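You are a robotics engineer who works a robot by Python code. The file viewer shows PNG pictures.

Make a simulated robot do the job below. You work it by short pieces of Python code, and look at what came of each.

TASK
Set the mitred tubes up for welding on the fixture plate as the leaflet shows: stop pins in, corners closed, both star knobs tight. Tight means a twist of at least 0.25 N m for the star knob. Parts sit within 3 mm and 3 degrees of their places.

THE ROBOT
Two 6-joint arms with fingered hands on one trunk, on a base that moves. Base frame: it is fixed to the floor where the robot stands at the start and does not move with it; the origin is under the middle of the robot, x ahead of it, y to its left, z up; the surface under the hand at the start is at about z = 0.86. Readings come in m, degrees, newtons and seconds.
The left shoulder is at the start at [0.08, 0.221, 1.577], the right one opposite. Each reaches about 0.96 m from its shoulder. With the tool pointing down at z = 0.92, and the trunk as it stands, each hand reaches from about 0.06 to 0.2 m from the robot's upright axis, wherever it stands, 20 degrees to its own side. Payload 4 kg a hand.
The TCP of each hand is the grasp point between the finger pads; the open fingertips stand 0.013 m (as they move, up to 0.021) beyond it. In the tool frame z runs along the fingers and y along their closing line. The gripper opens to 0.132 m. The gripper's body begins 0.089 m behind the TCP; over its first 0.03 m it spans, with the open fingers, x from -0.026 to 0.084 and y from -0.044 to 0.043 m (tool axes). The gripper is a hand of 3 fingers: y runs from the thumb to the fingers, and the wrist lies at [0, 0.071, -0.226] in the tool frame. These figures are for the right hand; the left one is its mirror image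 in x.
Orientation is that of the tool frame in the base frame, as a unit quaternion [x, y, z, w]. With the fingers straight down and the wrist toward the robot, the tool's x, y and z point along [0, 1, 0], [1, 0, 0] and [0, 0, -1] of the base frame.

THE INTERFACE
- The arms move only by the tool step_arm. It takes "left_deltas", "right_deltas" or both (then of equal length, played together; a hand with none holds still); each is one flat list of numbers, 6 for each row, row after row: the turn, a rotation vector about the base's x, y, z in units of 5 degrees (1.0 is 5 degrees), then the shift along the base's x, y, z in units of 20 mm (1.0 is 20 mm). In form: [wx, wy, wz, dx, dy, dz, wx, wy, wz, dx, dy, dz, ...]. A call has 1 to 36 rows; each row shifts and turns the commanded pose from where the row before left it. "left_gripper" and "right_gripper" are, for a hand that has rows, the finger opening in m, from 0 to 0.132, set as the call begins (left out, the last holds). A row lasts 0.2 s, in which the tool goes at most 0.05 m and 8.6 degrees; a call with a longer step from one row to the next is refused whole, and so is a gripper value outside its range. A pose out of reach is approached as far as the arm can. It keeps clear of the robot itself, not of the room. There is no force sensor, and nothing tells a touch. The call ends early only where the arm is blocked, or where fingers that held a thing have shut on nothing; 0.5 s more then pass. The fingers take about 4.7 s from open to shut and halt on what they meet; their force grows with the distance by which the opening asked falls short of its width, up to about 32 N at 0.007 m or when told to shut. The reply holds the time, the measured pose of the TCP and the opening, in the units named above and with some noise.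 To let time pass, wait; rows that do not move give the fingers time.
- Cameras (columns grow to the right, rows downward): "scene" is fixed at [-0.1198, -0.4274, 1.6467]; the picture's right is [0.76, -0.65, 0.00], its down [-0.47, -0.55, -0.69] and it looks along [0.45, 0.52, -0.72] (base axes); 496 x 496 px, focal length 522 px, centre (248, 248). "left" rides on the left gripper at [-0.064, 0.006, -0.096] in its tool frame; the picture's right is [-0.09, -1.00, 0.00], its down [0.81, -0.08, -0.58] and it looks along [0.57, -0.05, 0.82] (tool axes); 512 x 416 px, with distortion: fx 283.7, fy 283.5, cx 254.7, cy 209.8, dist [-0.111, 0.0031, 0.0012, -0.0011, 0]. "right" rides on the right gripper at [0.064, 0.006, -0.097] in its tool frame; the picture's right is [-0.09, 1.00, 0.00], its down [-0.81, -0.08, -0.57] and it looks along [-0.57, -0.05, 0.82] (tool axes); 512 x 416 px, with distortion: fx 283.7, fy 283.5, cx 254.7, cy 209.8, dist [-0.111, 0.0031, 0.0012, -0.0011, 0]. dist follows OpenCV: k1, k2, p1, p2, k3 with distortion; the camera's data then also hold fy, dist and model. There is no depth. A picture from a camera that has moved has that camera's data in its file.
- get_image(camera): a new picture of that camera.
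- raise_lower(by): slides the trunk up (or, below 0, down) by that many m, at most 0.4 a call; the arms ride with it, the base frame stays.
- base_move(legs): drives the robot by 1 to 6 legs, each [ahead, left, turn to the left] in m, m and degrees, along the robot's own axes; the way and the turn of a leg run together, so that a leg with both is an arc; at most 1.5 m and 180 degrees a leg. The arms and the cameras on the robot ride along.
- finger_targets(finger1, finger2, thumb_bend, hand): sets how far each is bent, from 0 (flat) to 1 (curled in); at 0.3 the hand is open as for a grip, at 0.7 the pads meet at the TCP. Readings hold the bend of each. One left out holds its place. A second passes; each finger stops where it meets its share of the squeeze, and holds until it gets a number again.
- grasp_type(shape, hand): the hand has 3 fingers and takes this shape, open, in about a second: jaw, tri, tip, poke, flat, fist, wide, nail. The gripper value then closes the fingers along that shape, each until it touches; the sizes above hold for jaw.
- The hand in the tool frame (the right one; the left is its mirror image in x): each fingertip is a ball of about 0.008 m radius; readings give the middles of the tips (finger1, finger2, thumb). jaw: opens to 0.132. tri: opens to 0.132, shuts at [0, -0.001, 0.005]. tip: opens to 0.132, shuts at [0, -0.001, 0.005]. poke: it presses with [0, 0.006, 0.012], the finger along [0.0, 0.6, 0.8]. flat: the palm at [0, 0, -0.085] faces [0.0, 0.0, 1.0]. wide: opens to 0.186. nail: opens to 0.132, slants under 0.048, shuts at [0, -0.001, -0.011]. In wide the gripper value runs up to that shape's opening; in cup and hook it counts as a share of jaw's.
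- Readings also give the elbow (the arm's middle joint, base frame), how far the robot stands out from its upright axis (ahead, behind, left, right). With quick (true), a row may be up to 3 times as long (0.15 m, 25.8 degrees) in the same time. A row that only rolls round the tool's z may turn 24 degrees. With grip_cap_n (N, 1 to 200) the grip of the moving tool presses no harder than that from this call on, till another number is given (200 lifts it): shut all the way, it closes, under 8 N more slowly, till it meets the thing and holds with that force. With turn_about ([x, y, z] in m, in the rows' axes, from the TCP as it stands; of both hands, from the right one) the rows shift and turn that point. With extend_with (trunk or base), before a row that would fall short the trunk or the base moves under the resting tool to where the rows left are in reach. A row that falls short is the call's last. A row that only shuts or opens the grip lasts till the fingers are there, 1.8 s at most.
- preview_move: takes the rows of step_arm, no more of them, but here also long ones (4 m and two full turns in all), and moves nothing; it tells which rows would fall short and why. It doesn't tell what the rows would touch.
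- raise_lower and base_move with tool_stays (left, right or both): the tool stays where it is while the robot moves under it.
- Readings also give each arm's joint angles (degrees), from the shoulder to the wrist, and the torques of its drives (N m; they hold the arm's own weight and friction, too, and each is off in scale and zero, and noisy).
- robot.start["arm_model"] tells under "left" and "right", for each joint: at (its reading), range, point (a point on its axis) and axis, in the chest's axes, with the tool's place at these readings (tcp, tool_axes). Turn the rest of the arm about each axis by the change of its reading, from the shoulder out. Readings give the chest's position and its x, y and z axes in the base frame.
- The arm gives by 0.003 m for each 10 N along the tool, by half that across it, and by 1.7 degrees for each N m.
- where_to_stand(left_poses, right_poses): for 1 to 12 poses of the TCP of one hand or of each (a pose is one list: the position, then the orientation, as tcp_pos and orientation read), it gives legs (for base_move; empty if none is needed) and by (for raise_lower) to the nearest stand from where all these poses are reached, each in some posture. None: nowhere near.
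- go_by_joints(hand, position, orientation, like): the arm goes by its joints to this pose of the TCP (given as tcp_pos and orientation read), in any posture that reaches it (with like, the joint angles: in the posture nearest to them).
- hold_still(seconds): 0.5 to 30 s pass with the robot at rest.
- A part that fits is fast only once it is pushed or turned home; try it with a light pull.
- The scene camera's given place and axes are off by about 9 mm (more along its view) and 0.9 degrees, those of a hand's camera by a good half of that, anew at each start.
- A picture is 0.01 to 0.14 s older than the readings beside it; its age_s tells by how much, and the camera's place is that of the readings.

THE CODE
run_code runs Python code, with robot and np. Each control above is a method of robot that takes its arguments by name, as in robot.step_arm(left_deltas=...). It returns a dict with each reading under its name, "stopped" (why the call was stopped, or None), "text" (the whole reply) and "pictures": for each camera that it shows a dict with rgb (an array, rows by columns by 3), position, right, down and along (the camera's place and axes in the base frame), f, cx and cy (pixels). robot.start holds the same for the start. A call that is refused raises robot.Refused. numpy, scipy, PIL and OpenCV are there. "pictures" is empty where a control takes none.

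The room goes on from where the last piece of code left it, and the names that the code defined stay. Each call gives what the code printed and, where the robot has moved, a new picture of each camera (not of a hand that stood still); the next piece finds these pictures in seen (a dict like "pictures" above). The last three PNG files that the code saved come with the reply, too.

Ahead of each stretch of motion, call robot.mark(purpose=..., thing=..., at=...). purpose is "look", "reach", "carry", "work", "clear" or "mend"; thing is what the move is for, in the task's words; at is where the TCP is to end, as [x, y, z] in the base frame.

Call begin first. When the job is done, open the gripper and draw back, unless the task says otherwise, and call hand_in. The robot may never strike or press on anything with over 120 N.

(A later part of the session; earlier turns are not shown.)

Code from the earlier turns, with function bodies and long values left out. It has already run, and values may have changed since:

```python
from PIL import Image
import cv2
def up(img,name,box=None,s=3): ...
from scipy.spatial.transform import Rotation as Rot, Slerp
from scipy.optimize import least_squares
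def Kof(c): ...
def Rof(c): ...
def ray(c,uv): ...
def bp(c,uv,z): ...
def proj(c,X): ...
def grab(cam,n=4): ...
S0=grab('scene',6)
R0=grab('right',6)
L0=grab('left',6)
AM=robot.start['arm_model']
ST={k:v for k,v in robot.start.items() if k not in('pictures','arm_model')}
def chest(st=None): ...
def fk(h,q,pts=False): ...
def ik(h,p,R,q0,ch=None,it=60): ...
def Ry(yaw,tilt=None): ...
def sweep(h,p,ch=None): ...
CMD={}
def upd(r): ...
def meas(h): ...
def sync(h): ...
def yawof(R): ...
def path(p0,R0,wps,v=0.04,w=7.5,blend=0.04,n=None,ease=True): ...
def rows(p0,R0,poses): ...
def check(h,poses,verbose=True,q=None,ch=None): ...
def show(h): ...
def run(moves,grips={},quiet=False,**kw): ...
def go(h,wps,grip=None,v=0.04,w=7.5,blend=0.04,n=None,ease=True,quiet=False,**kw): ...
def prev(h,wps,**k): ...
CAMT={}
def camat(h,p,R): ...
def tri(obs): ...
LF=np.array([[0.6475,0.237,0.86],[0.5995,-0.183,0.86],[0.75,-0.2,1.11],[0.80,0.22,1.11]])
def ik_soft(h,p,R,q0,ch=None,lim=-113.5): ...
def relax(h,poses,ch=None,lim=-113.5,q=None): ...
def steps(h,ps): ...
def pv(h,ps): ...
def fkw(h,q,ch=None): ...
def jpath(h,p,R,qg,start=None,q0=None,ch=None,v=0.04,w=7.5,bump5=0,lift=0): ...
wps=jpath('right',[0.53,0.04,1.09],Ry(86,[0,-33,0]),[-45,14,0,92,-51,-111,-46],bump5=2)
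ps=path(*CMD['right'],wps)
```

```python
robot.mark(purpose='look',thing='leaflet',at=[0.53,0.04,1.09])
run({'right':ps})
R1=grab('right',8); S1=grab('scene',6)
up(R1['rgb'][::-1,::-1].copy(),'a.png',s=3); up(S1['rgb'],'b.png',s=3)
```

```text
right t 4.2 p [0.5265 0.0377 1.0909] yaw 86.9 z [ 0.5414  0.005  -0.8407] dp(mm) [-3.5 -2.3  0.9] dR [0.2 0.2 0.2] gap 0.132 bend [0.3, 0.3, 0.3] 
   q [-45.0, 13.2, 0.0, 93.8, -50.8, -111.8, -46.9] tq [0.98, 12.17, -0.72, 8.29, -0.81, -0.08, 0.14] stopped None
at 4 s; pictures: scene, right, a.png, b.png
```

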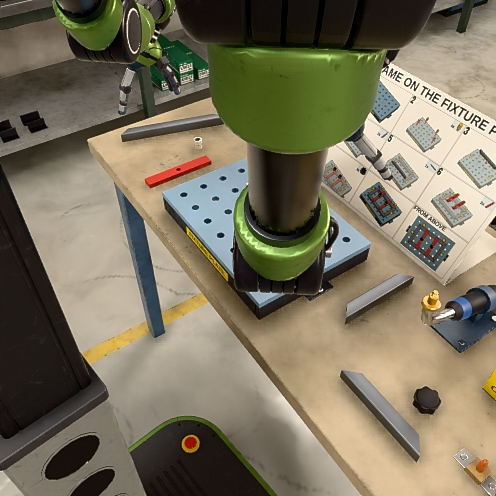

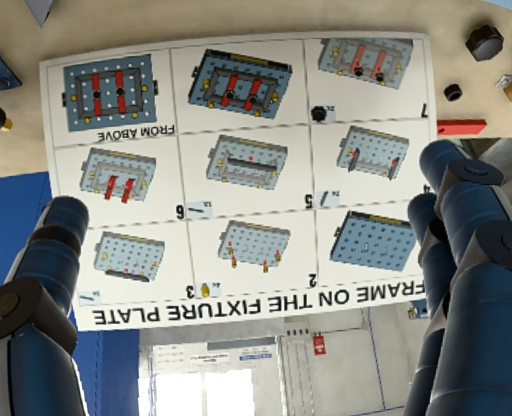

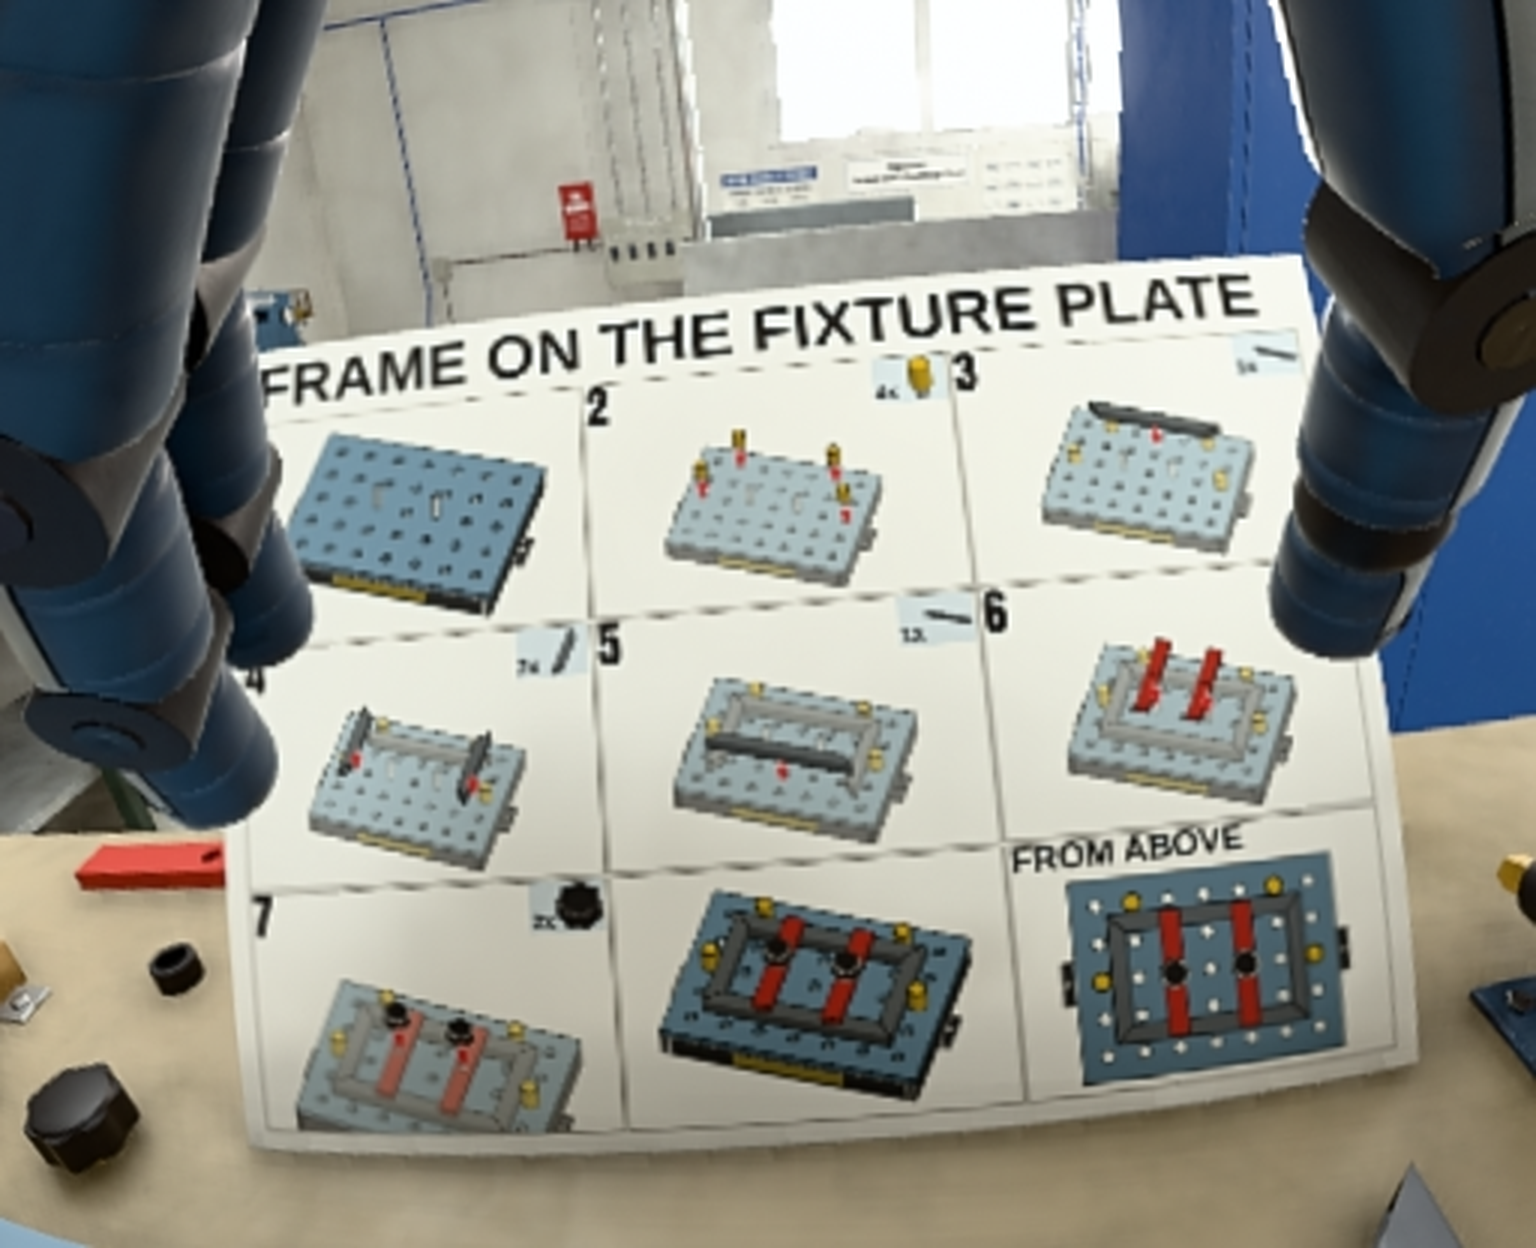

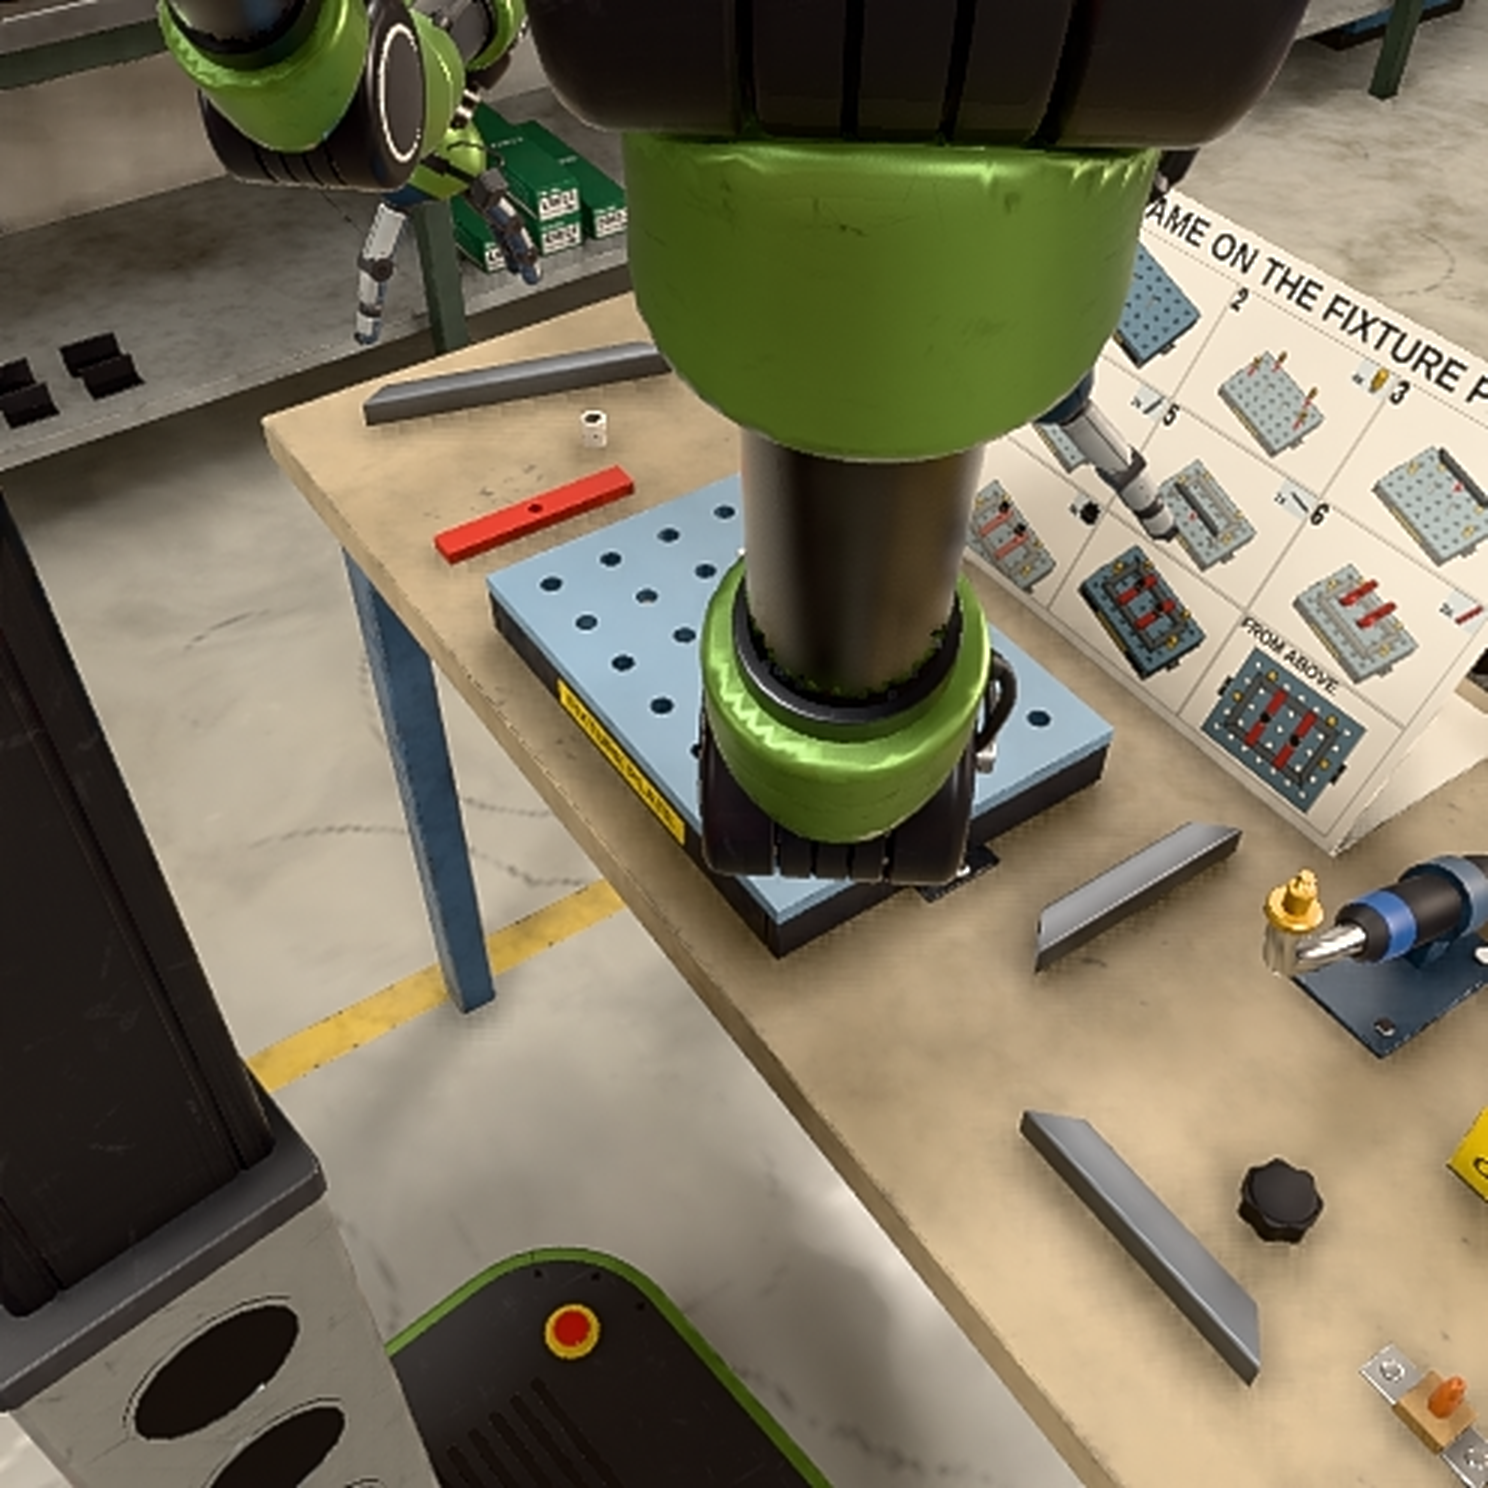

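```python
def undist_px(c,uv):
    K,D=Kof(c); return cv2.undistortPointsIter(np.array(uv,float).reshape(-1,1,2),K,D,None,None,(3,50,1e-9)).reshape(-1,2)
f=lambda p: np.array([511,415])-((np.array(p)+.5)/3-.5)
src=undist_px(R1,[f(p) for p in [(1094,906),(1309,881),(1320,1026),(1108,1057)]])
dst=np.array([(-150,-100),(150,-100),(150,100),(-150,100.)])
H=cv2.getPerspectiveTransform(dst.astype('f4'),src.astype('f4'))
gx,gy=np.meshgrid(np.arange(-220,220,1/3),np.arange(-160,160,1/3))
n=cv2.perspectiveTransform(np.stack([gx,gy],-1).reshape(-1,1,2),H).reshape(-1,2)
uv=proj(R1,R1['position']+np.c_[n,np.ones(len(n))]@Rof(R1).T).reshape(gx.shape+(2,)).astype('f4')
Image.fromarray(cv2.remap(R1['rgb'],uv[...,0],uv[...,1],cv2.INTER_CUBIC)).save('a.png')
up(R1['rgb'][::-1,::-1].copy(),'b.png',(180,100,340,210),s=9)
up(S0['rgb'],'c.png',(200,70,330,170),s=10)
print(ST)
```

```text
{'stopped': None, 'text': 't: 0.0\nleft_tcp_pos: [0.4428, 0.5937, 0.9856]\nleft_orientation: [0.707, 0.707, -0.001, 0.0]\nleft_finger_gap: 0.1316\nleft_shape: jaw\nleft_bend: [0.3, 0.3, 0.3]\nleft_fingertips: [[-0.0119, 0.0743, 0.0053], [0.0122, 0.0735, 0.0054], [-0.0002, -0.0746, 0.0035]]\nleft_joint angles: [40.8, 31.8, 0.0, 53.7, -27.6, -115.0, -46.0]\nleft_joint torques: [0.43, 17.62, 0.04, 5.51, -0.45, -0.35, -0.14]\nleft_elbow: [0.2551, 0.3722, 1.2766]\nright_tcp_pos: [0.5679, 0.0106, 0.9857]\nright_orientation: [0.707, 0.707, -0.002, 0.0]\nright_finger_gap: 0.132\nright_shape: jaw\nright_bend: [0.3, 0.3, 0.3]\nright_fingertips: [[0.0121, 0.074, 0.0044], [-0.0115, 0.0733, 0.0053], [0.0004, -0.0744, 0.0041]]\nright_joint angles: [-22.5, 40.4, 0.0, 38.6, 15.8, -115.8, 24.6]\nright_joint torques: [-0.11, 19.63, -0.25, 6.57, 0.06, -0.69, 0.01]\nright_elbow: [0.3308, -0.1187, 1.3156]\ntrunk travel left (down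, up): [-0.83, 0.01]\nrobot x, y, heading: [-0.001, 0.0017, 0.1]\nstands out: [0.703, 0.29, 0.65, 0.312]\nchest position: [0.0041, 0.0026, 1.5774]\nchest axes: [[1.0, 0.0, -0.003], [0.0, 1.0, -0.0016], [0.003, 0.0016, 1.0]]', 't': 4.2, 'left_tcp_pos': [0.4426, 0.5933, 0.9852], 'left_orientation': [0.707, 0.707, -0.001, 0.0], 'left_finger_gap': 0.1316, 'left_shape': 'jaw', 'left_bend': [0.3, 0.3, 0.3], 'left_fingertips': [[-0.0119, 0.0743, 0.0053], [0.0122, 0.0735, 0.0054], [-0.0002, -0.0746, 0.0035]], 'left_joint angles': [40.7, 32.0, 0.0, 53.3, -27.5, -115.0, -45.8], 'left_joint torques': [0.57, 17.67, -0.16, 5.32, -0.47, -0.35, -0.13], 'left_elbow': [0.2544, 0.3701, 1.2771], 'right_tcp_pos': [0.5265, 0.0377, 1.0909], 'right_orientation': [0.032, 0.959, 0.012, 0.282], 'right_finger_gap': 0.132, 'right_shape': 'jaw', 'right_bend': [0.3, 0.3, 0.3], 'right_fingertips': [[0.0121, 0.074, 0.0044], [-0.0115, 0.0733, 0.0053], [0.0004, -0.0744, 0.0041]], 'right_joint angles': [-45.0, 13.2, 0.0, 93.8, -50.8, -111.8, -46.9], 'right_joint torques': [0.98, 12.17, -0.72, 8.29, -0.81, -0.08, 0.14], 'right_elbow': [0.1647, -0.1327, 1.2207], 'trunk travel left (down, up)': [-0.83, 0.01], 'robot x, y, heading': [-0.001, 0.0017, 0.1], 'stands out': [0.58, 0.29, 0.65, 0.319], 'chest position': [0.0034, 0.0035, 1.577], 'chest axes': [[1.0, 0.0, -0.0023], [0.0, 1.0, -0.0017], [0.0023, 0.0017, 1.0]], "right joints allow a turn about the tool's z of": [0.0, -120.0]}
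at 4 s; pictures: a.png, b.png, c.png
```

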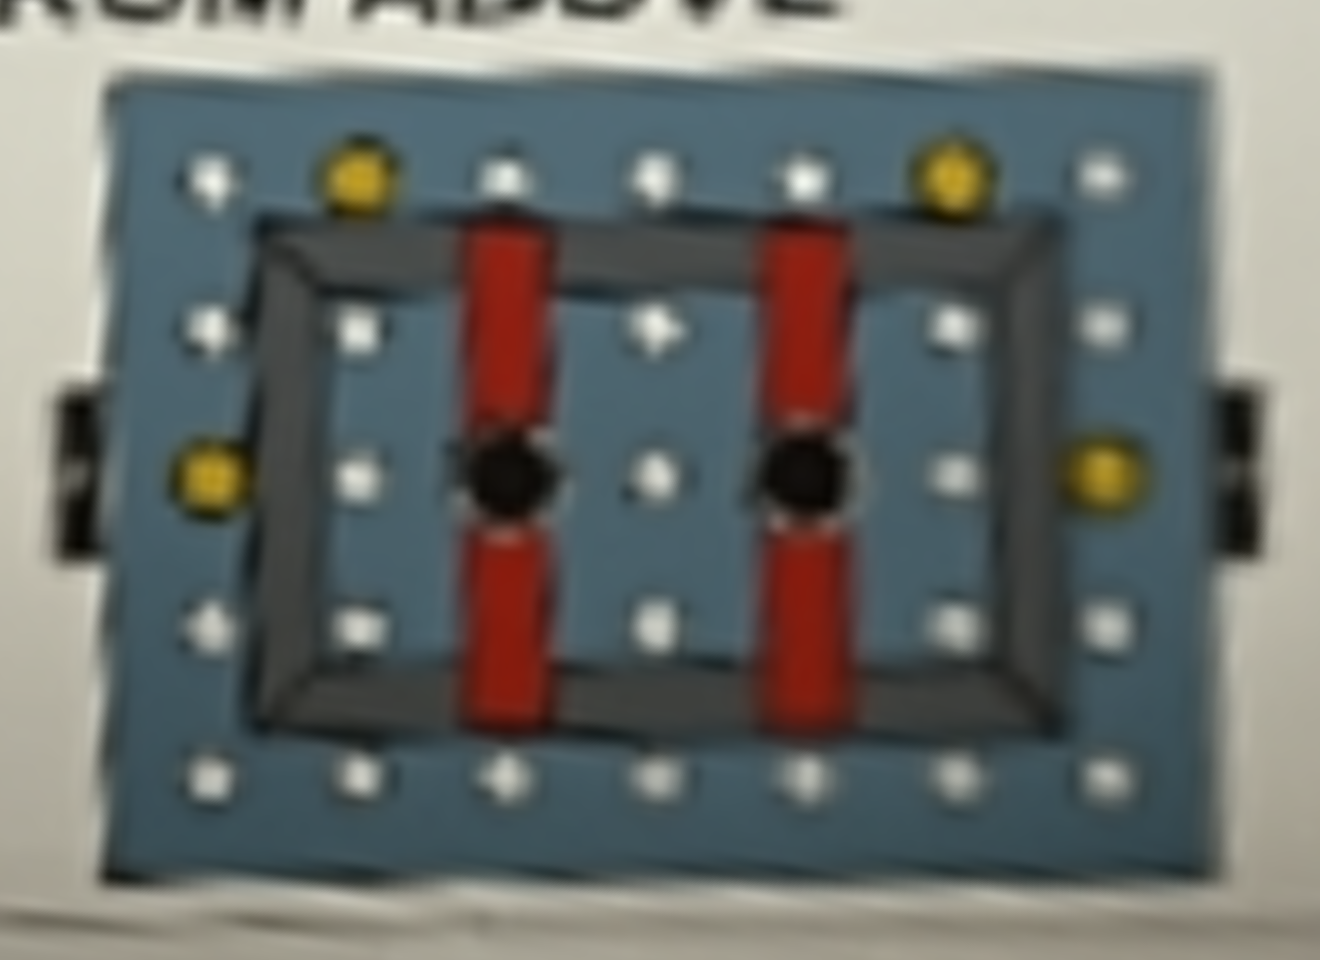

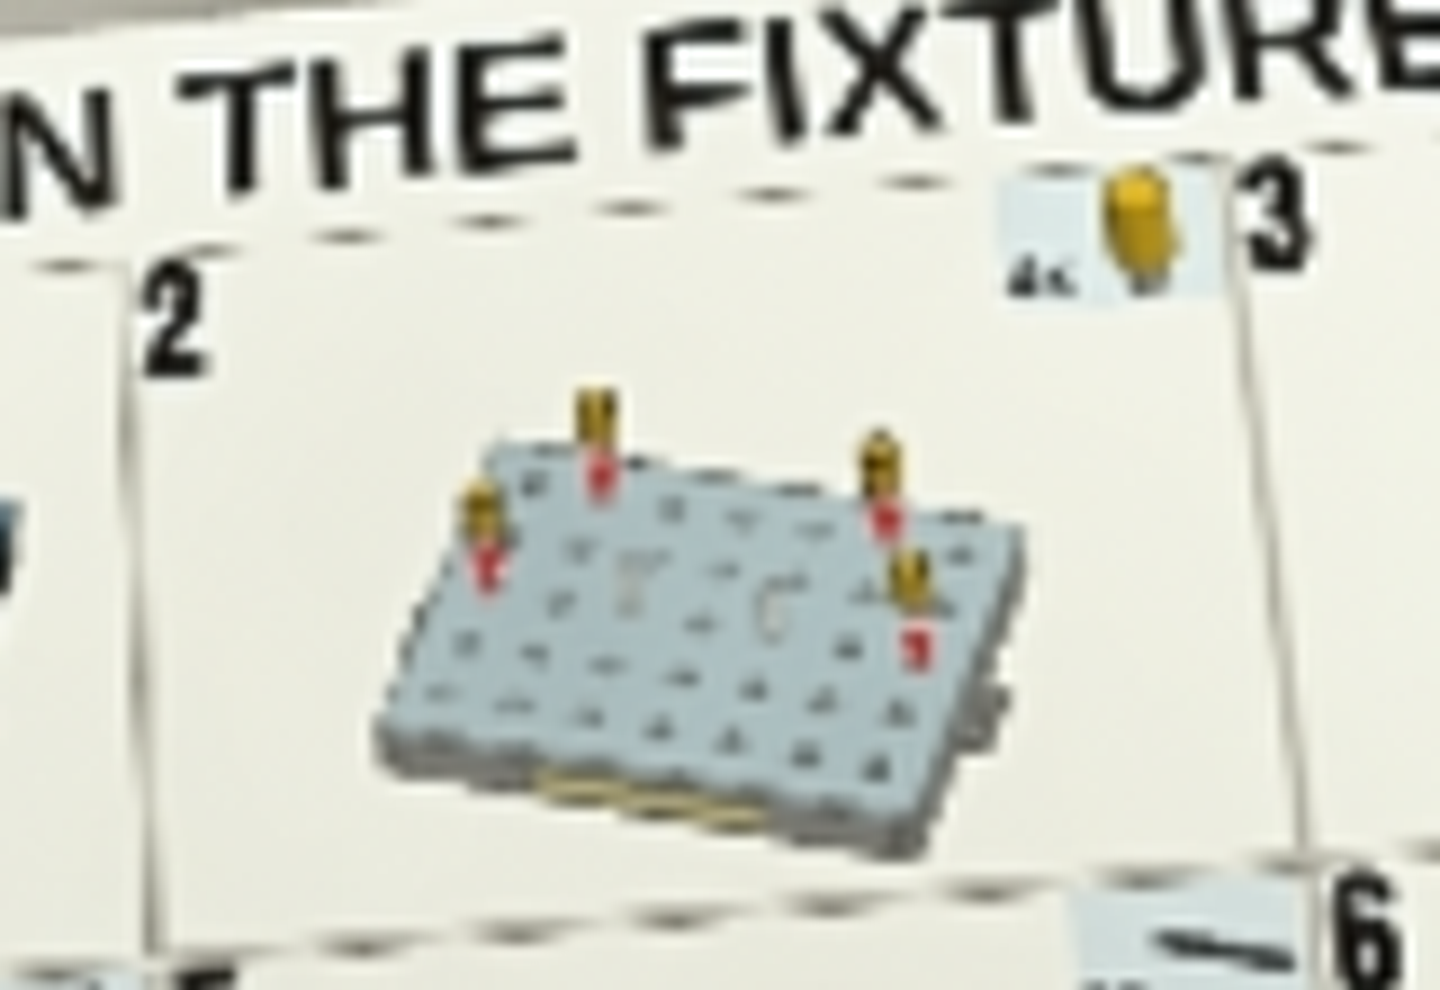

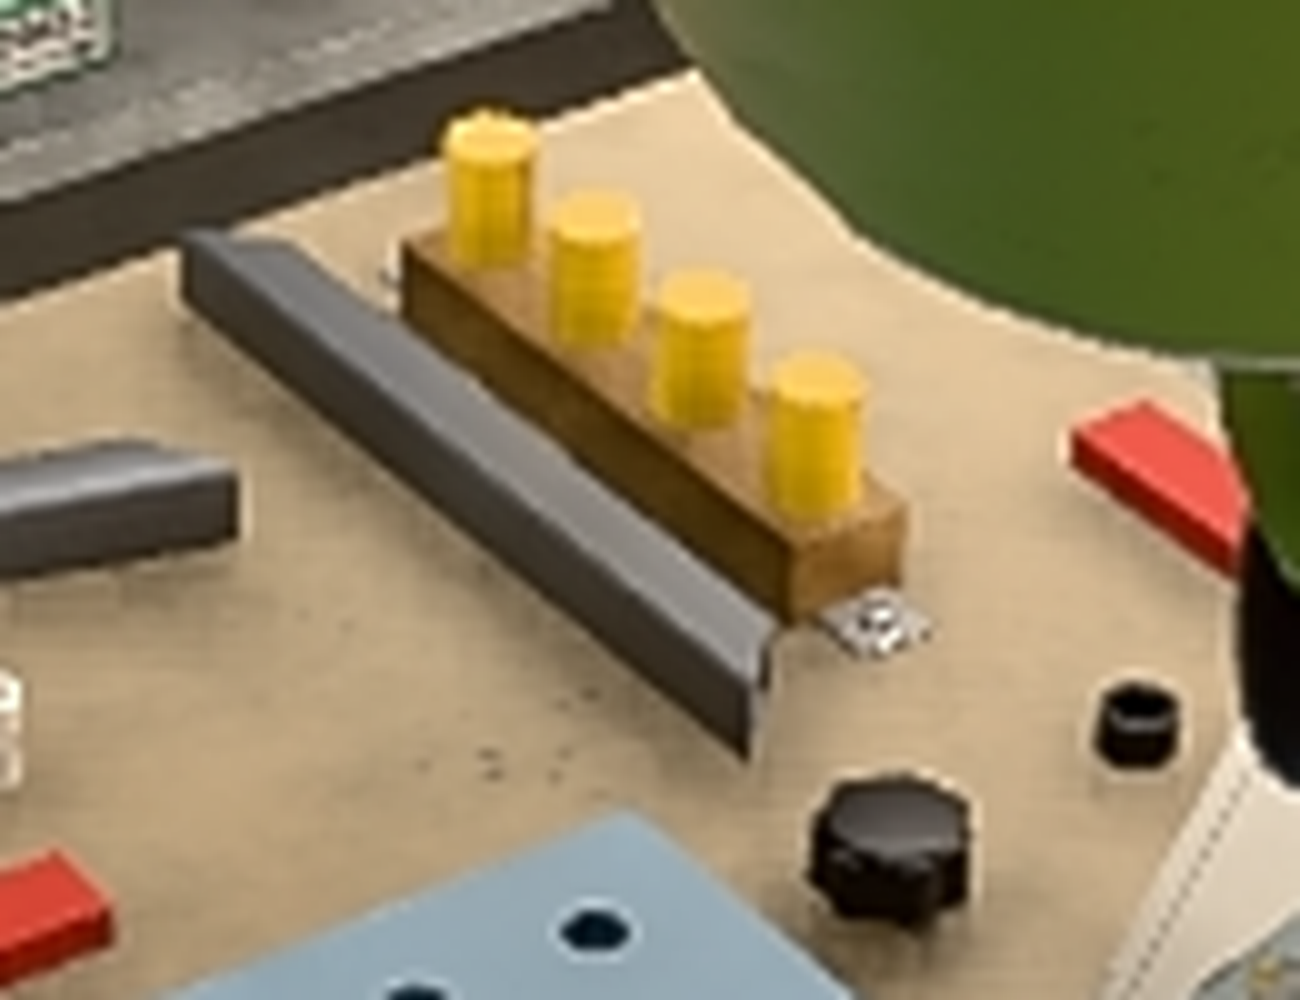

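```python
ST.pop('text',None)
from scipy.ndimage import map_coordinates
# plate frame: a = away from the robot, b = to the left
PL=dict(c=np.array([0.428,0.165,0.90]),yaw=-6.7)
def pw(a,b,z=0,PLx=None):
    P=PLx or PL; t=np.radians(P['yaw'])
    return P['c']+np.array([a*np.cos(t)-b*np.sin(t),a*np.sin(t)+b*np.cos(t),z])
HOLES=[(i,j) for i in range(-2,3) for j in range(-3,4) if not(i==0 and abs(j)==1)]
def samp(img,uv):
    uv=np.asarray(uv); 
    if img.ndim==2: return map_coordinates(img.astype(float),[uv[...,1],uv[...,0]],order=1,mode='nearest')
    return np.stack([samp(img[...,k],uv) for k in range(3)],-1)
def adj(c,x):
    d=dict(c); M=Rot.from_rotvec(x[3:6]).as_matrix()@Rof(c); d['position']=c['position']+x[:3]; d['right'],d['down'],d['along']=M.T; return d
src=np.array([(551,583),(778,489),(1039,718),(792,848)])/3-0.33
H=cv2.getPerspectiveTransform(np.float32([(-2,3),(2,3),(2,-3),(-2,-3)]),src.astype('f4'))
g=S0['rgb'][...,2].astype(float); obsS={}
for ij in HOLES:
    if ij==(1,0): continue
    u=cv2.perspectiveTransform(np.float32([[ij]]),H)[0,0].astype(float)
    for it in range(3):
        yy,xx=np.mgrid[int(u[1])-6:int(u[1])+8,int(u[0])-6:int(u[0])+8]; m=((xx-u[0])**2+(yy-u[1])**2)<36
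        bg=np.median(g[yy,xx][~m]); w=np.clip((bg-g[yy,xx]-10)/70,0,1)*m; u=np.array([(w*xx).sum(),(w*yy).sum()])/w.sum()
    obsS[ij]=u
def rim(c,X,r0=0.008,span=0.004,n=36):
    th=np.linspace(0,2*np.pi,n,endpoint=False); rr=np.linspace(r0+span,max(r0-span,0.001),41)
    pts=X+rr[None,:,None]*np.stack([np.cos(th),np.sin(th),0*th],1)[:,None,:]
    uv=proj(c,pts.reshape(-1,3)).reshape(n,41,2); Hh,W=c['rgb'].shape[:2]
    if uv[...,0].min()<1 or uv[...,1].min()<1 or uv[...,0].max()>W-2 or uv[...,1].max()>Hh-2: return None
    col=samp(c['rgb'],uv); v=col.mean(-1); bgc=np.median(col[:,0],0); bg=bgc.mean()
    if not(bgc[2]>bgc[0]+15 and bg>70): return None
    out=[]
    for k in range(n):
        if abs(v[k,0]-bg)>0.15*bg: continue
        idx=np.where(v[k]<0.8*v[k,0])[0]
        if not len(idx): continue
        i0=idx[0]; pxs=np.linalg.norm(uv[k,1]-uv[k,0]); lo=v[k,i0:i0+int(2.5/pxs)+1].min(); t=(v[k,0]+lo)/2
        i=np.where(v[k]<t)[0][0]
        if i==0: continue
        s=(v[k,i-1]-t)/(v[k,i-1]-v[k,i]); out.append(uv[k,i-1]*(1-s)+uv[k,i]*s)
    return np.array(out) if len(out)>n*0.7 else None
def circ(P):
    r=least_squares(lambda x:(np.linalg.norm(P[:,:2]-x[:2],axis=1)-x[2])*1e3,np.r_[P[:,:2].mean(0),0.008],loss='soft_l1',f_scale=.15)
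    return r.x,np.sqrt(np.mean(r.fun**2))
def hole(c,X,span=0.005):
    X=np.array(X,float)
    for sp in (span,0.004,0.003):
        e=rim(c,X,span=sp)
        if e is None: return None
        x,rms=circ(bp(c,e,X[2])); X=np.r_[x[:2],X[2]]
    if not(0.0065<x[2]<0.0095) or rms>0.6: return None
    return proj(c,X),X,x[2],rms
obsR={}
for ij,uv in {(1,-2):(48,74),(2,-2):(132,71),(1,-3):(71,155),(2,-3):(146,155)}.items():
    o=hole(R0,bp(R0,uv,0.918)); print(ij,o); obsR[ij]=o[0]
def res(x):
    P=dict(c=x[:3],yaw=x[3]); cs=adj(S0,x[4:10]); cr=adj(R0,x[10:16]); s=x[16]
    r=[(proj(cs,pw(i*s,j*s,0,P))-u)/0.2 for (i,j),u in obsS.items()]+[(proj(cr,pw(i*s,j*s,0,P))-u)/0.2 for (i,j),u in obsR.items()]
    return np.r_[np.ravel(r),x[4:7]/0.007,x[7:10]/0.01,x[10:13]/0.003,x[13:16]/0.006,(s-0.05)/sw]
for sw in (1,1e-5):
    r=least_squares(res,np.r_[PL['c'],PL['yaw'],np.zeros(12),0.05]); print(r.x,r.cost)
```

```text
(1, -2) (array([47.7709, 74.8723]), array([0.4542, 0.0667, 0.918 ]), np.float64(0.008149935643948869), np.float64(0.05766960834536229))
(2, -2) (array([131.3621,  71.12  ]), array([0.5048, 0.06  , 0.918 ]), np.float64(0.008151706673622628), np.float64(0.0692264767847954))
(1, -3) (array([ 70.9331, 154.9776]), array([0.4476, 0.0161, 0.918 ]), np.float64(0.008113301530043074), np.float64(0.07847609960085308))
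(2, -3) (array([145.6532, 155.3871]), array([0.4982, 0.0096, 0.918 ]), np.float64(0.008137734465985588), np.float64(0.09874475929073125))
[ 0.4202  0.1682  0.9196 -6.884  -0.0036  0.0141  0.0076 -0.0023  0.     -0.0031  0.0007 -0.0026 -0.0014 -0.0009 -0.0027  0.0097  0.05  ] 7.937270665850822
[ 0.4202  0.1683  0.9194 -6.8839 -0.0041  0.0138  0.008  -0.0023  0.     -0.0031  0.0008 -0.0025 -0.0015 -0.0008 -0.0028  0.0097  0.05  ] 7.944633846038906
at 4 s; pictures: none, as the robot has not moved
```

```python
PL=dict(c=r.x[:3].copy(),yaw=r.x[3]); SADJ=r.x[4:10].copy(); SC=adj(S0,SADJ)
f3=lambda p:(np.array(p,float)+.5)/3-.5
top=bp(SC,f3((779,917)),PL['c'][2]); print(top, pw(-.135,-.185))
for z in (0.86,0.865,0.87,0.875,0.88): print(z,(proj(SC,np.r_[top[:2],z])+.5)*3-.5, 'tubeB len',np.linalg.norm(bp(SC,f3((655,301)),z)-bp(SC,f3((826,437)),z)))
up(S0['rgb'],'a.png',(230,250,430,350),s=7)
up(S0['rgb'],'b.png',(330,350,470,470),s=9)
ZT=0.87
for n,p in dict(tubeA1=(366,424),tubeA2=(672,372),tubeB1=(655,302),tubeB2=(826,436),tubeC1=(1037,972),tubeC2=(1240,850),tubeD1=(1021,1131),tubeD2=(1252,1384),strap1=(450,563),strap2=(634,491),block1=(722,302),block2=(838,398),lf1=(925,522),lf2=(1333,855),corner=(263,420),edge=(1118,1487),sp=(594,440),sp2=(940,435),strapB=(922,350)).items():
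    print(n,bp(SC,f3(p),ZT))
f10=lambda p:(np.array(p,float)+.5)/10-.5+[200,70]
b=bp(SC,f10((790,628)),ZT)
for dz in (0.025,0.03,0.035): print(dz,(proj(SC,b+[0,0,dz])-[200,70]+.5)*10)
for p in [(490,140),(596,216),(703,296),(820,381)]: print(bp(SC,f10(p),ZT+.066))
print(bp(SC,f10((816,492)),ZT+.03))
print('knobs',bp(SC,f10((892,820)),ZT+.03),bp(SC,f3((1282,1192)),ZT+.03))
print('leg',bp(SC,f3((470,1010)),0),'base',bp(SC,f3((560,1250)),0.3),bp(SC,f3((825,1487)),0.3))
```

```text
[ 0.262  -0.0026  0.9194] [0.264  0.0008 0.9194]
0.86 [777.416  976.1275] tubeB len 0.2727919137291959
0.865 [777.5501 971.3619] tubeB len 0.27107561696351945
0.87 [777.6852 966.5602] tubeB len 0.26935932019784337
0.875 [777.8213 961.7221] tubeB len 0.2676430234321671
0.88 [777.9585 956.8472] tubeB len 0.26592672666649064
tubeA1 [0.3747 0.655  0.87  ]
tubeA2 [0.625  0.5445 0.87  ]
tubeB1 [0.6882 0.6476 0.87  ]
tubeB2 [0.6624 0.3821 0.87  ]
tubeC1 [ 0.3786 -0.1093  0.87  ]
tubeC2 [ 0.5515 -0.1314  0.87  ]
tubeD1 [ 0.29   -0.1761  0.87  ]
tubeD2 [ 0.2712 -0.3471  0.87  ]
strap1 [0.3252 0.4508 0.87  ]
strap2 [0.4906 0.4291 0.87  ]
block1 [0.7364 0.6058 0.87  ]
block2 [0.7095 0.4169 0.87  ]
lf1 [0.6419 0.2439 0.87  ]
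lf2 [ 0.5937 -0.1737  0.87  ]
corner [0.3106 0.7184 0.87  ]
edge [ 0.1824 -0.3348  0.87  ]
sp [0.509  0.5074 0.87  ]
sp2 [0.7372 0.3193 0.87  ]
strapB [0.8206 0.4227 0.87  ]
0.025 [794.9506 547.1408]
0.03 [795.8046 530.5504]
0.035 [796.6632 513.8714]
[0.7374 0.5715 0.936 ]
[0.7323 0.5226 0.936 ]
[0.7263 0.4739 0.936 ]
[0.7208 0.4237 0.936 ]
[0.7249 0.427  0.9   ]
knobs [0.6391 0.3099 0.9   ] [ 0.3507 -0.2991  0.9   ]
leg [0.353  0.6573 0.    ] base [0.1809 0.1911 0.3   ] [ 0.2228 -0.119   0.3   ]
at 4 s; pictures: a.png, b.png
```

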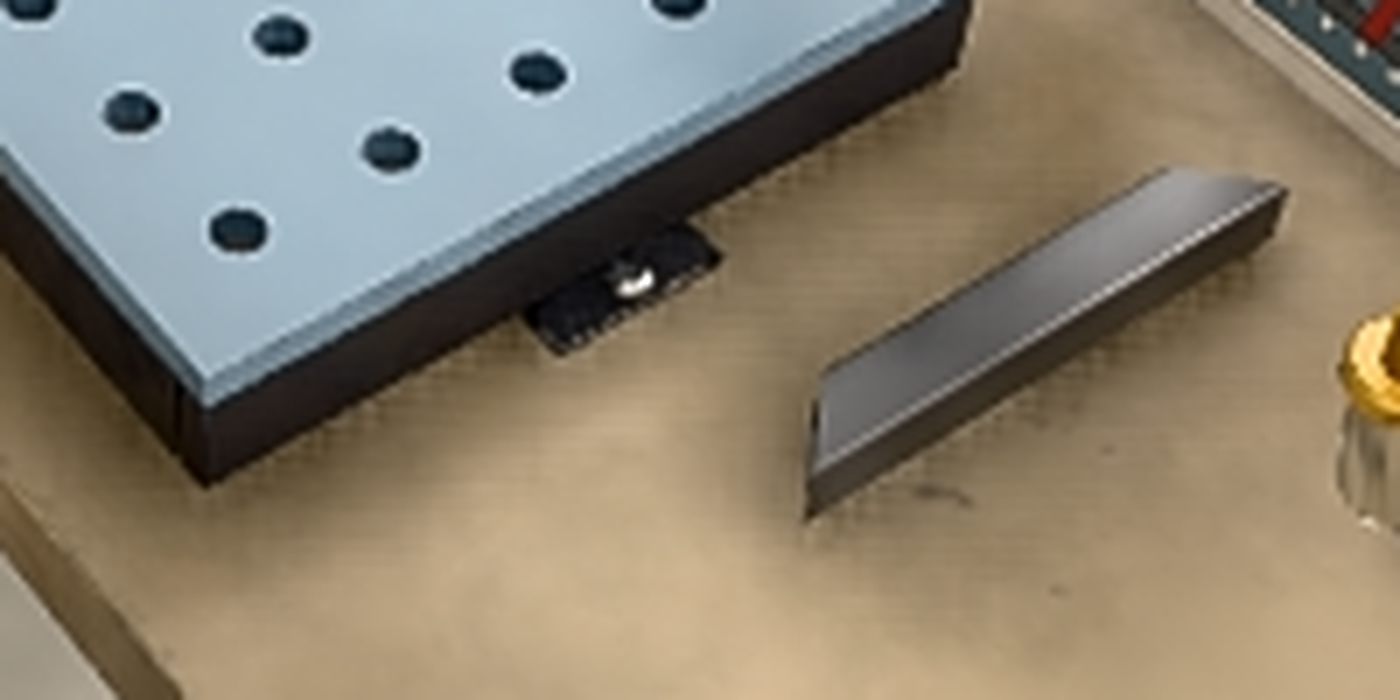

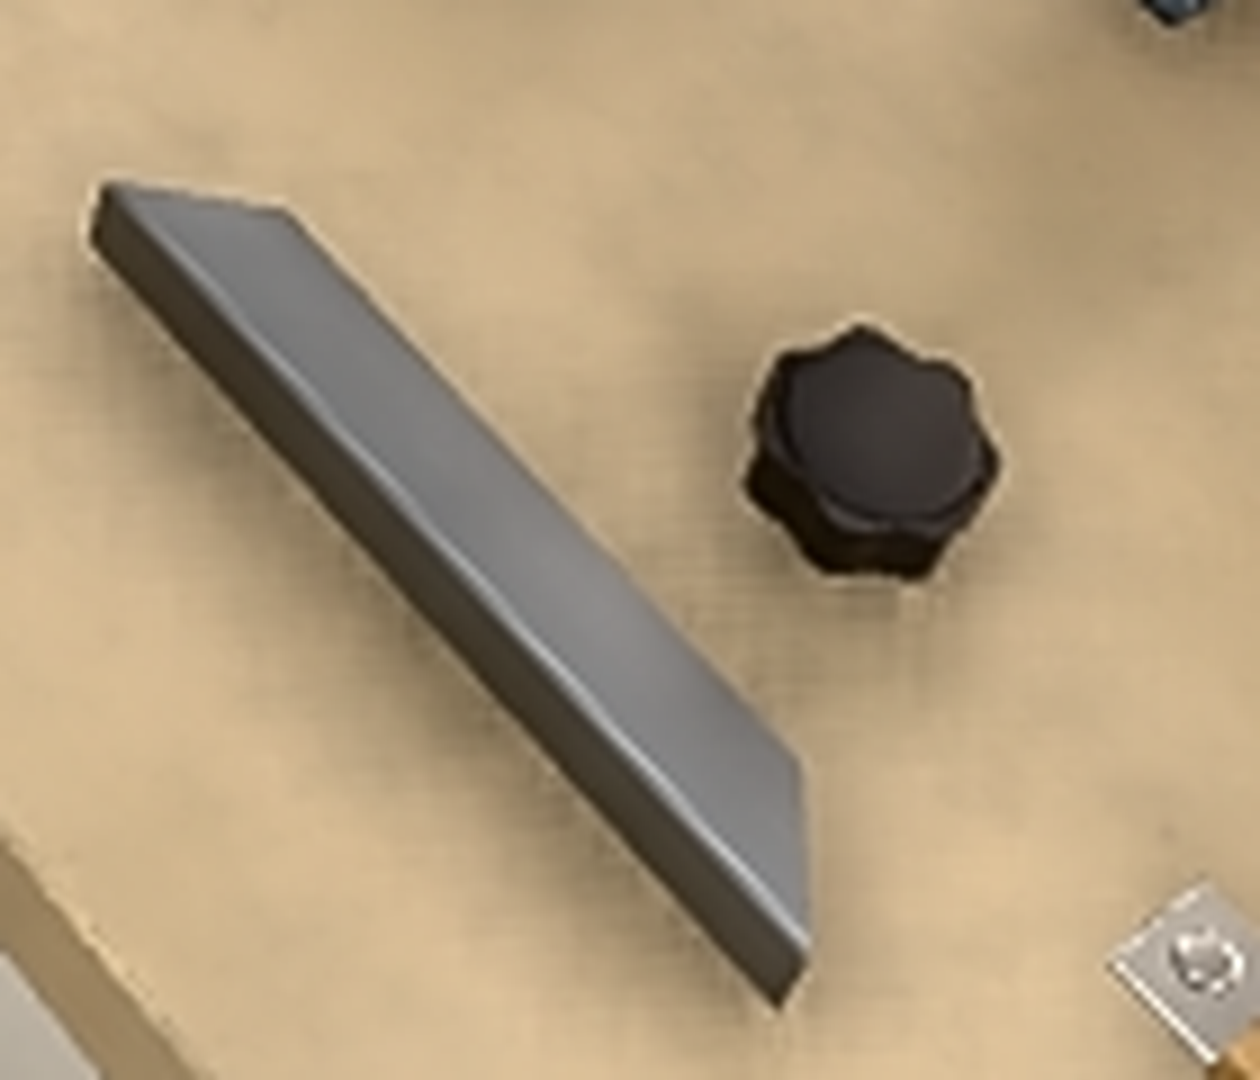

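```python
def chs(x,y,hd,dz): return np.array([x+0.004,y+0.002,1.577+dz]),Rot.from_euler('z',hd,degrees=True).as_matrix()
m=AM['left']; Pn=np.array(m['point'])
LU=np.linalg.norm(Pn[3]-Pn[1]); LF_=np.linalg.norm(Pn[5]-Pn[3]); print(LU,LF_)
d=Pn[5]-Pn[3]; off=np.degrees(np.arcsin(-d[2]/LF_))-np.degrees(np.arcsin(m['axis'][4][2])); print(off)
def quick(h,p,yaw,ch):
    cp,cR=ch; sh=cp+cR@[0.075,0.2182 if h=='left' else -0.2234,0]; t=np.radians(yaw)
    w=np.array(p)+[0.071*np.cos(t),0.071*np.sin(t),0.226]; d=w-sh; D=np.linalg.norm(d); psi=np.degrees(np.arctan2(d[1],d[0]))
    Dc=min(D,LU+LF_-1e-4); th=np.arcsin(-d[2]/D)-np.arccos((LF_**2+Dc**2-LU**2)/(2*LF_*Dc))-np.radians(off)
    phi=(yaw-psi+180)%360-180
    j5=np.degrees(np.arccos(np.sin(th)*.769-np.cos(th)*.639*np.cos(np.radians(phi))))
    return D,phi,j5,psi
PINS=[np.array([0.737,0.571,0.925]),np.array([0.732,0.522,0.925]),np.array([0.726,0.473,0.925]),np.array([0.720,0.424,0.925])]
py=-6.9
def pair(h,pk,yaws,pl,dy,ch,free=False):
    best=None
    for y in yaws:
        a=quick(h,pk,y,ch)
        for y2 in (dy if free else [y+d for d in dy]):
            b=quick(h,pl,y2,ch); b2=quick(h,np.array(pl)+[0,0,.03],y2,ch)
            pen=sum(max(0,v[0]-0.705)*1000+max(0,abs(v[1])-169)+max(0,v[2]-113) for v in (a,b,b2))
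            rot=abs(b[1]+b[3]-a[1]-a[3]); c=pen*20+rot
            if best is None or c<best[0]: best=(round(c),round(pen),round(a[1]+a[3]),round(b[1]+b[3]))
    return best
def evalst(ch):
    o={}
    for k,(pk,ab) in enumerate(zip(PINS,[(0,.15),(.1,.1),(.1,-.1),(0,-.15)])):
        o['pin%d'%k]=pair('left',pk,[-35,-20,20,-160,150,165],pw(*ab,.02),range(-180,180,15),ch,True)
    A=[0.505,0.611,0.885];B=[0.688,0.514,0.885];C=[0.467,-0.108,0.885];D=[0.293,-0.263,0.885]
    o1={'Anear':pair('left',A,[66,-114],pw(-.074,0,.013),[-73],ch),'Bfar':pair('left',B,[-6,174],pw(.074,0,.013),[180],ch)}
    o2={'Afar':pair('left',A,[66,-114],pw(.074,0,.013),[107],ch),'Bnear':pair('left',B,[-6,174],pw(-.074,0,.013),[0],ch)}
    o.update(min(o1,o2,key=lambda d:sum(v[0] for v in d.values())))
    o1={'Cright':pair('right',C,[83,-97],pw(-.03,-.124,.013),[0],ch),'Dleft':pair('right',D,[-6,174],pw(-.03,.124,.013),[-91],ch)}
    o2={'Cleft':pair('right',C,[83,-97],pw(-.03,.124,.013),[180],ch),'Dright':pair('right',D,[-6,174],pw(-.03,-.124,.013),[89],ch)}
    o.update(min(o1,o2,key=lambda d:sum(v[0] for v in d.values())))
    o['s1']=pair('left',[0.41,0.453,0.885],[83,-97],pw(0,-.05,.04),[0,180],ch)
    o['s2']=pair('left',[0.825,0.34,0.885],[-7,173],pw(0,.05,.04),[90,-90],ch)
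    return o
R_=[]
for x in (0,.04,.08,.12):
  for y in (0,.04,.08,.12,.16,.2,.25,.3):
    for hd in (-15,-7,0,8):
      for dz in (0,-.04,-.08,-.12,-.16):
        o=evalst(chs(x,y,hd,dz)); R_.append((sum(v[0] for v in o.values()),x,y,hd,dz,o))
R_.sort(key=lambda t:t[0])
for t in R_[:12]: print(t)
```

```text
0.37692845474970443 0.3440690337708408
6.3276916741858775
(547, 0.12, 0.16, -15, 0, {'pin0': (0, 0, 150, 150), 'pin1': (0, 0, 150, 150), 'pin2': (10, 0, 20, 30), 'pin3': (5, 0, -160, -165), 'Anear': (73, 0, -114, -187), 'Bfar': (180, 0, -6, -186), 'Cright': (0, 0, -97, -97), 'Dleft': (98, 0, -6, -97), 's1': (0, 0, 83, 83), 's2': (181, 5, 173, 83)})
(641, 0.12, 0.2, -15, 0, {'pin0': (0, 0, 150, 150), 'pin1': (15, 0, 150, 135), 'pin2': (5, 0, -160, -165), 'pin3': (5, 0, -160, -165), 'Anear': (73, 0, -114, -187), 'Bfar': (180, 0, -6, -186), 'Cright': (0, 0, -97, -97), 'Dleft': (91, 0, -6, -97), 's1': (0, 0, 83, 83), 's2': (272, 9, 173, 83)})
(672, 0.12, 0.3, -15, 0, {'pin0': (5, 0, -160, -165), 'pin1': (5, 0, -160, -165), 'pin2': (5, 0, -160, -165), 'pin3': (5, 0, -160, -165), 'Anear': (73, 0, -114, -187), 'Bfar': (180, 0, -6, -186), 'Cright': (0, 0, 83, 83), 'Dleft': (91, 0, -6, -97), 's1': (0, 0, 83, 83), 's2': (308, 2, -187, 83)})
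(686, 0.12, 0.16, -7, -0.04, {'pin0': (0, 0, 150, 150), 'pin1': (0, 0, 150, 150), 'pin2': (30, 0, 150, 120), 'pin3': (5, 0, -160, -165), 'Anear': (73, 0, -114, -187), 'Bfar': (180, 0, -6, -186), 'Cright': (0, 0, -97, -97), 'Dleft': (166, 4, -6, -97), 's1': (17, 1, 83, 83), 's2': (215, 6, 173, 83)})
(730, 0.12, 0.12, -7, -0.04, {'pin0': (0, 0, 150, 150), 'pin1': (0, 0, 150, 150), 'pin2': (30, 0, 150, 120), 'pin3': (11, 0, -160, -165), 'Anear': (73, 0, -114, -187), 'Bfar': (188, 0, -6, -186), 'Cright': (0, 0, -97, -97), 'Dleft': (205, 6, -6, -97), 's1': (95, 5, 83, 83), 's2': (128, 2, 173, 83)})
(734, 0.08, 0.3, -15, -0.04, {'pin0': (5, 0, -160, -165), 'pin1': (5, 0, -160, -165), 'pin2': (5, 0, -160, -165), 'pin3': (5, 0, -160, -165), 'Anear': (73, 0, -114, -187), 'Bfar': (214, 2, -6, -186), 'Cright': (0, 0, 83, 83), 'Dleft': (96, 0, -6, -97), 's1': (0, 0, 83, 83), 's2': (331, 3, -187, 83)})
(734, 0.12, 0.3, -7, -0.04, {'pin0': (5, 0, -160, -165), 'pin1': (5, 0, -160, -165), 'pin2': (5, 0, -160, -165), 'pin3': (5, 0, -160, -165), 'Anear': (73, 0, -114, -187), 'Bfar': (258, 4, -6, -186), 'Cright': (0, 0, 83, 83), 'Dleft': (91, 0, -6, -97), 's1': (0, 0, 83, 83), 's2': (292, 1, -187, 83)})
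(742, 0.12, 0.12, -15, 0, {'pin0': (0, 0, 150, 150), 'pin1': (0, 0, 150, 150), 'pin2': (30, 0, 150, 120), 'pin3': (24, 1, 20, 15), 'Anear': (73, 0, -114, -187), 'Bfar': (366, 9, -6, -186), 'Cright': (0, 0, -97, -97), 'Dleft': (135, 2, -6, -97), 's1': (24, 1, 83, 83), 's2': (90, 0, 173, 83)})
(743, 0.12, 0.2, -7, -0.04, {'pin0': (15, 0, 150, 135), 'pin1': (15, 0, 150, 135), 'pin2': (5, 0, -160, -165), 'pin3': (5, 0, -160, -165), 'Anear': (73, 0, -114, -187), 'Bfar': (202, 1, -6, -186), 'Cright': (0, 0, -97, -97), 'Dleft': (127, 2, -6, -97), 's1': (0, 0, 83, 83), 's2': (301, 11, 173, 83)})
(762, 0.08, 0.2, -15, -0.04, {'pin0': (0, 0, 150, 150), 'pin1': (15, 0, 150, 135), 'pin2': (5, 0, -160, -165), 'pin3': (5, 0, -160, -165), 'Anear': (73, 0, -114, -187), 'Bfar': (180, 0, -6, -186), 'Cright': (0, 0, -97, -97), 'Dleft': (220, 6, -6, -97), 's1': (0, 0, 83, 83), 's2': (264, 9, 173, 83)})
(790, 0.12, 0.25, -15, 0, {'pin0': (15, 0, 150, 135), 'pin1': (5, 0, -160, -165), 'pin2': (5, 0, -160, -165), 'pin3': (5, 0, -160, -165), 'Anear': (73, 0, -114, -187), 'Bfar': (180, 0, -6, -186), 'Cright': (0, 0, 83, 83), 'Dleft': (91, 0, -6, -97), 's1': (0, 0, 83, 83), 's2': (416, 7, -187, 83)})
(796, 0.12, 0.16, 0, -0.04, {'pin0': (0, 0, 150, 150), 'pin1': (0, 0, 150, 150), 'pin2': (5, 0, -160, -165), 'pin3': (5, 0, -160, -165), 'Anear': (73, 0, -114, -187), 'Bfar': (371, 10, -6, -186), 'Cright': (0, 0, -97, -97), 'Dleft': (107, 1, -6, -97), 's1': (0, 0, 83, 83), 's2': (235, 7, 173, 83)})
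at 4 s; pictures: none, as the robot has not moved
```

```python
psR=path(*CMD['right'],[([0.38,-0.17,1.07],Ry(75,[-3,-12,0])),([0.22,-0.39,1.02],Ry(35))],v=0.045,blend=0.15)
psL=path(*CMD['left'],[([0.47,0.48,0.99],Ry(-35)),([0.505,0.335,1.005],Ry(-61))],n=len(psR),blend=0.1)
pv('right',psR); pv('left',psL)
```

```text
right n 14 maxerr 0.0438 min [ -44.  -23.    0.   95.  -50. -115.  -80.] max [  33.   12.    0.  127.  -39. -113.  -48.] end [  33.  -22.    0.  123.  -40. -113.  -80.]
max step (np.float64(6.52473866582954), np.float64(0.044065620250820996))
right hand would fall short: row 2, 3, 4, 5, 6, 7, 8, 9, 10, 11, 12, 13 (row 2: joint 5 at its end (1 is at the shoulder); short by 0.008 m and 1.0 degrees; another posture of the arm reaches the last pose; with extend_with the robot looks for a place from which the rows are in reach)
right fingertips at the last pose, as now bent (base frame): [[0.271, -0.339, 1.017], [0.285, -0.358, 1.017], [0.156, -0.434, 1.017]]
left n 14 maxerr 0.0001 min [   6.   13.    0.   54.  -39. -114.  -78.] max [  40.   32.    0.   85.  -28. -111.  -47.] end [   6.   13.    0.   85.  -39. -111.  -78.]
max step (np.float64(5.089480034726444), np.float64(0.027143893518540962))
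every row is in reach
left fingertips at the last pose, as now bent (base frame): [[0.529, 0.263, 1.001], [0.55, 0.275, 1.002], [0.467, 0.399, 1.002]]
at 4 s; pictures: scene
```

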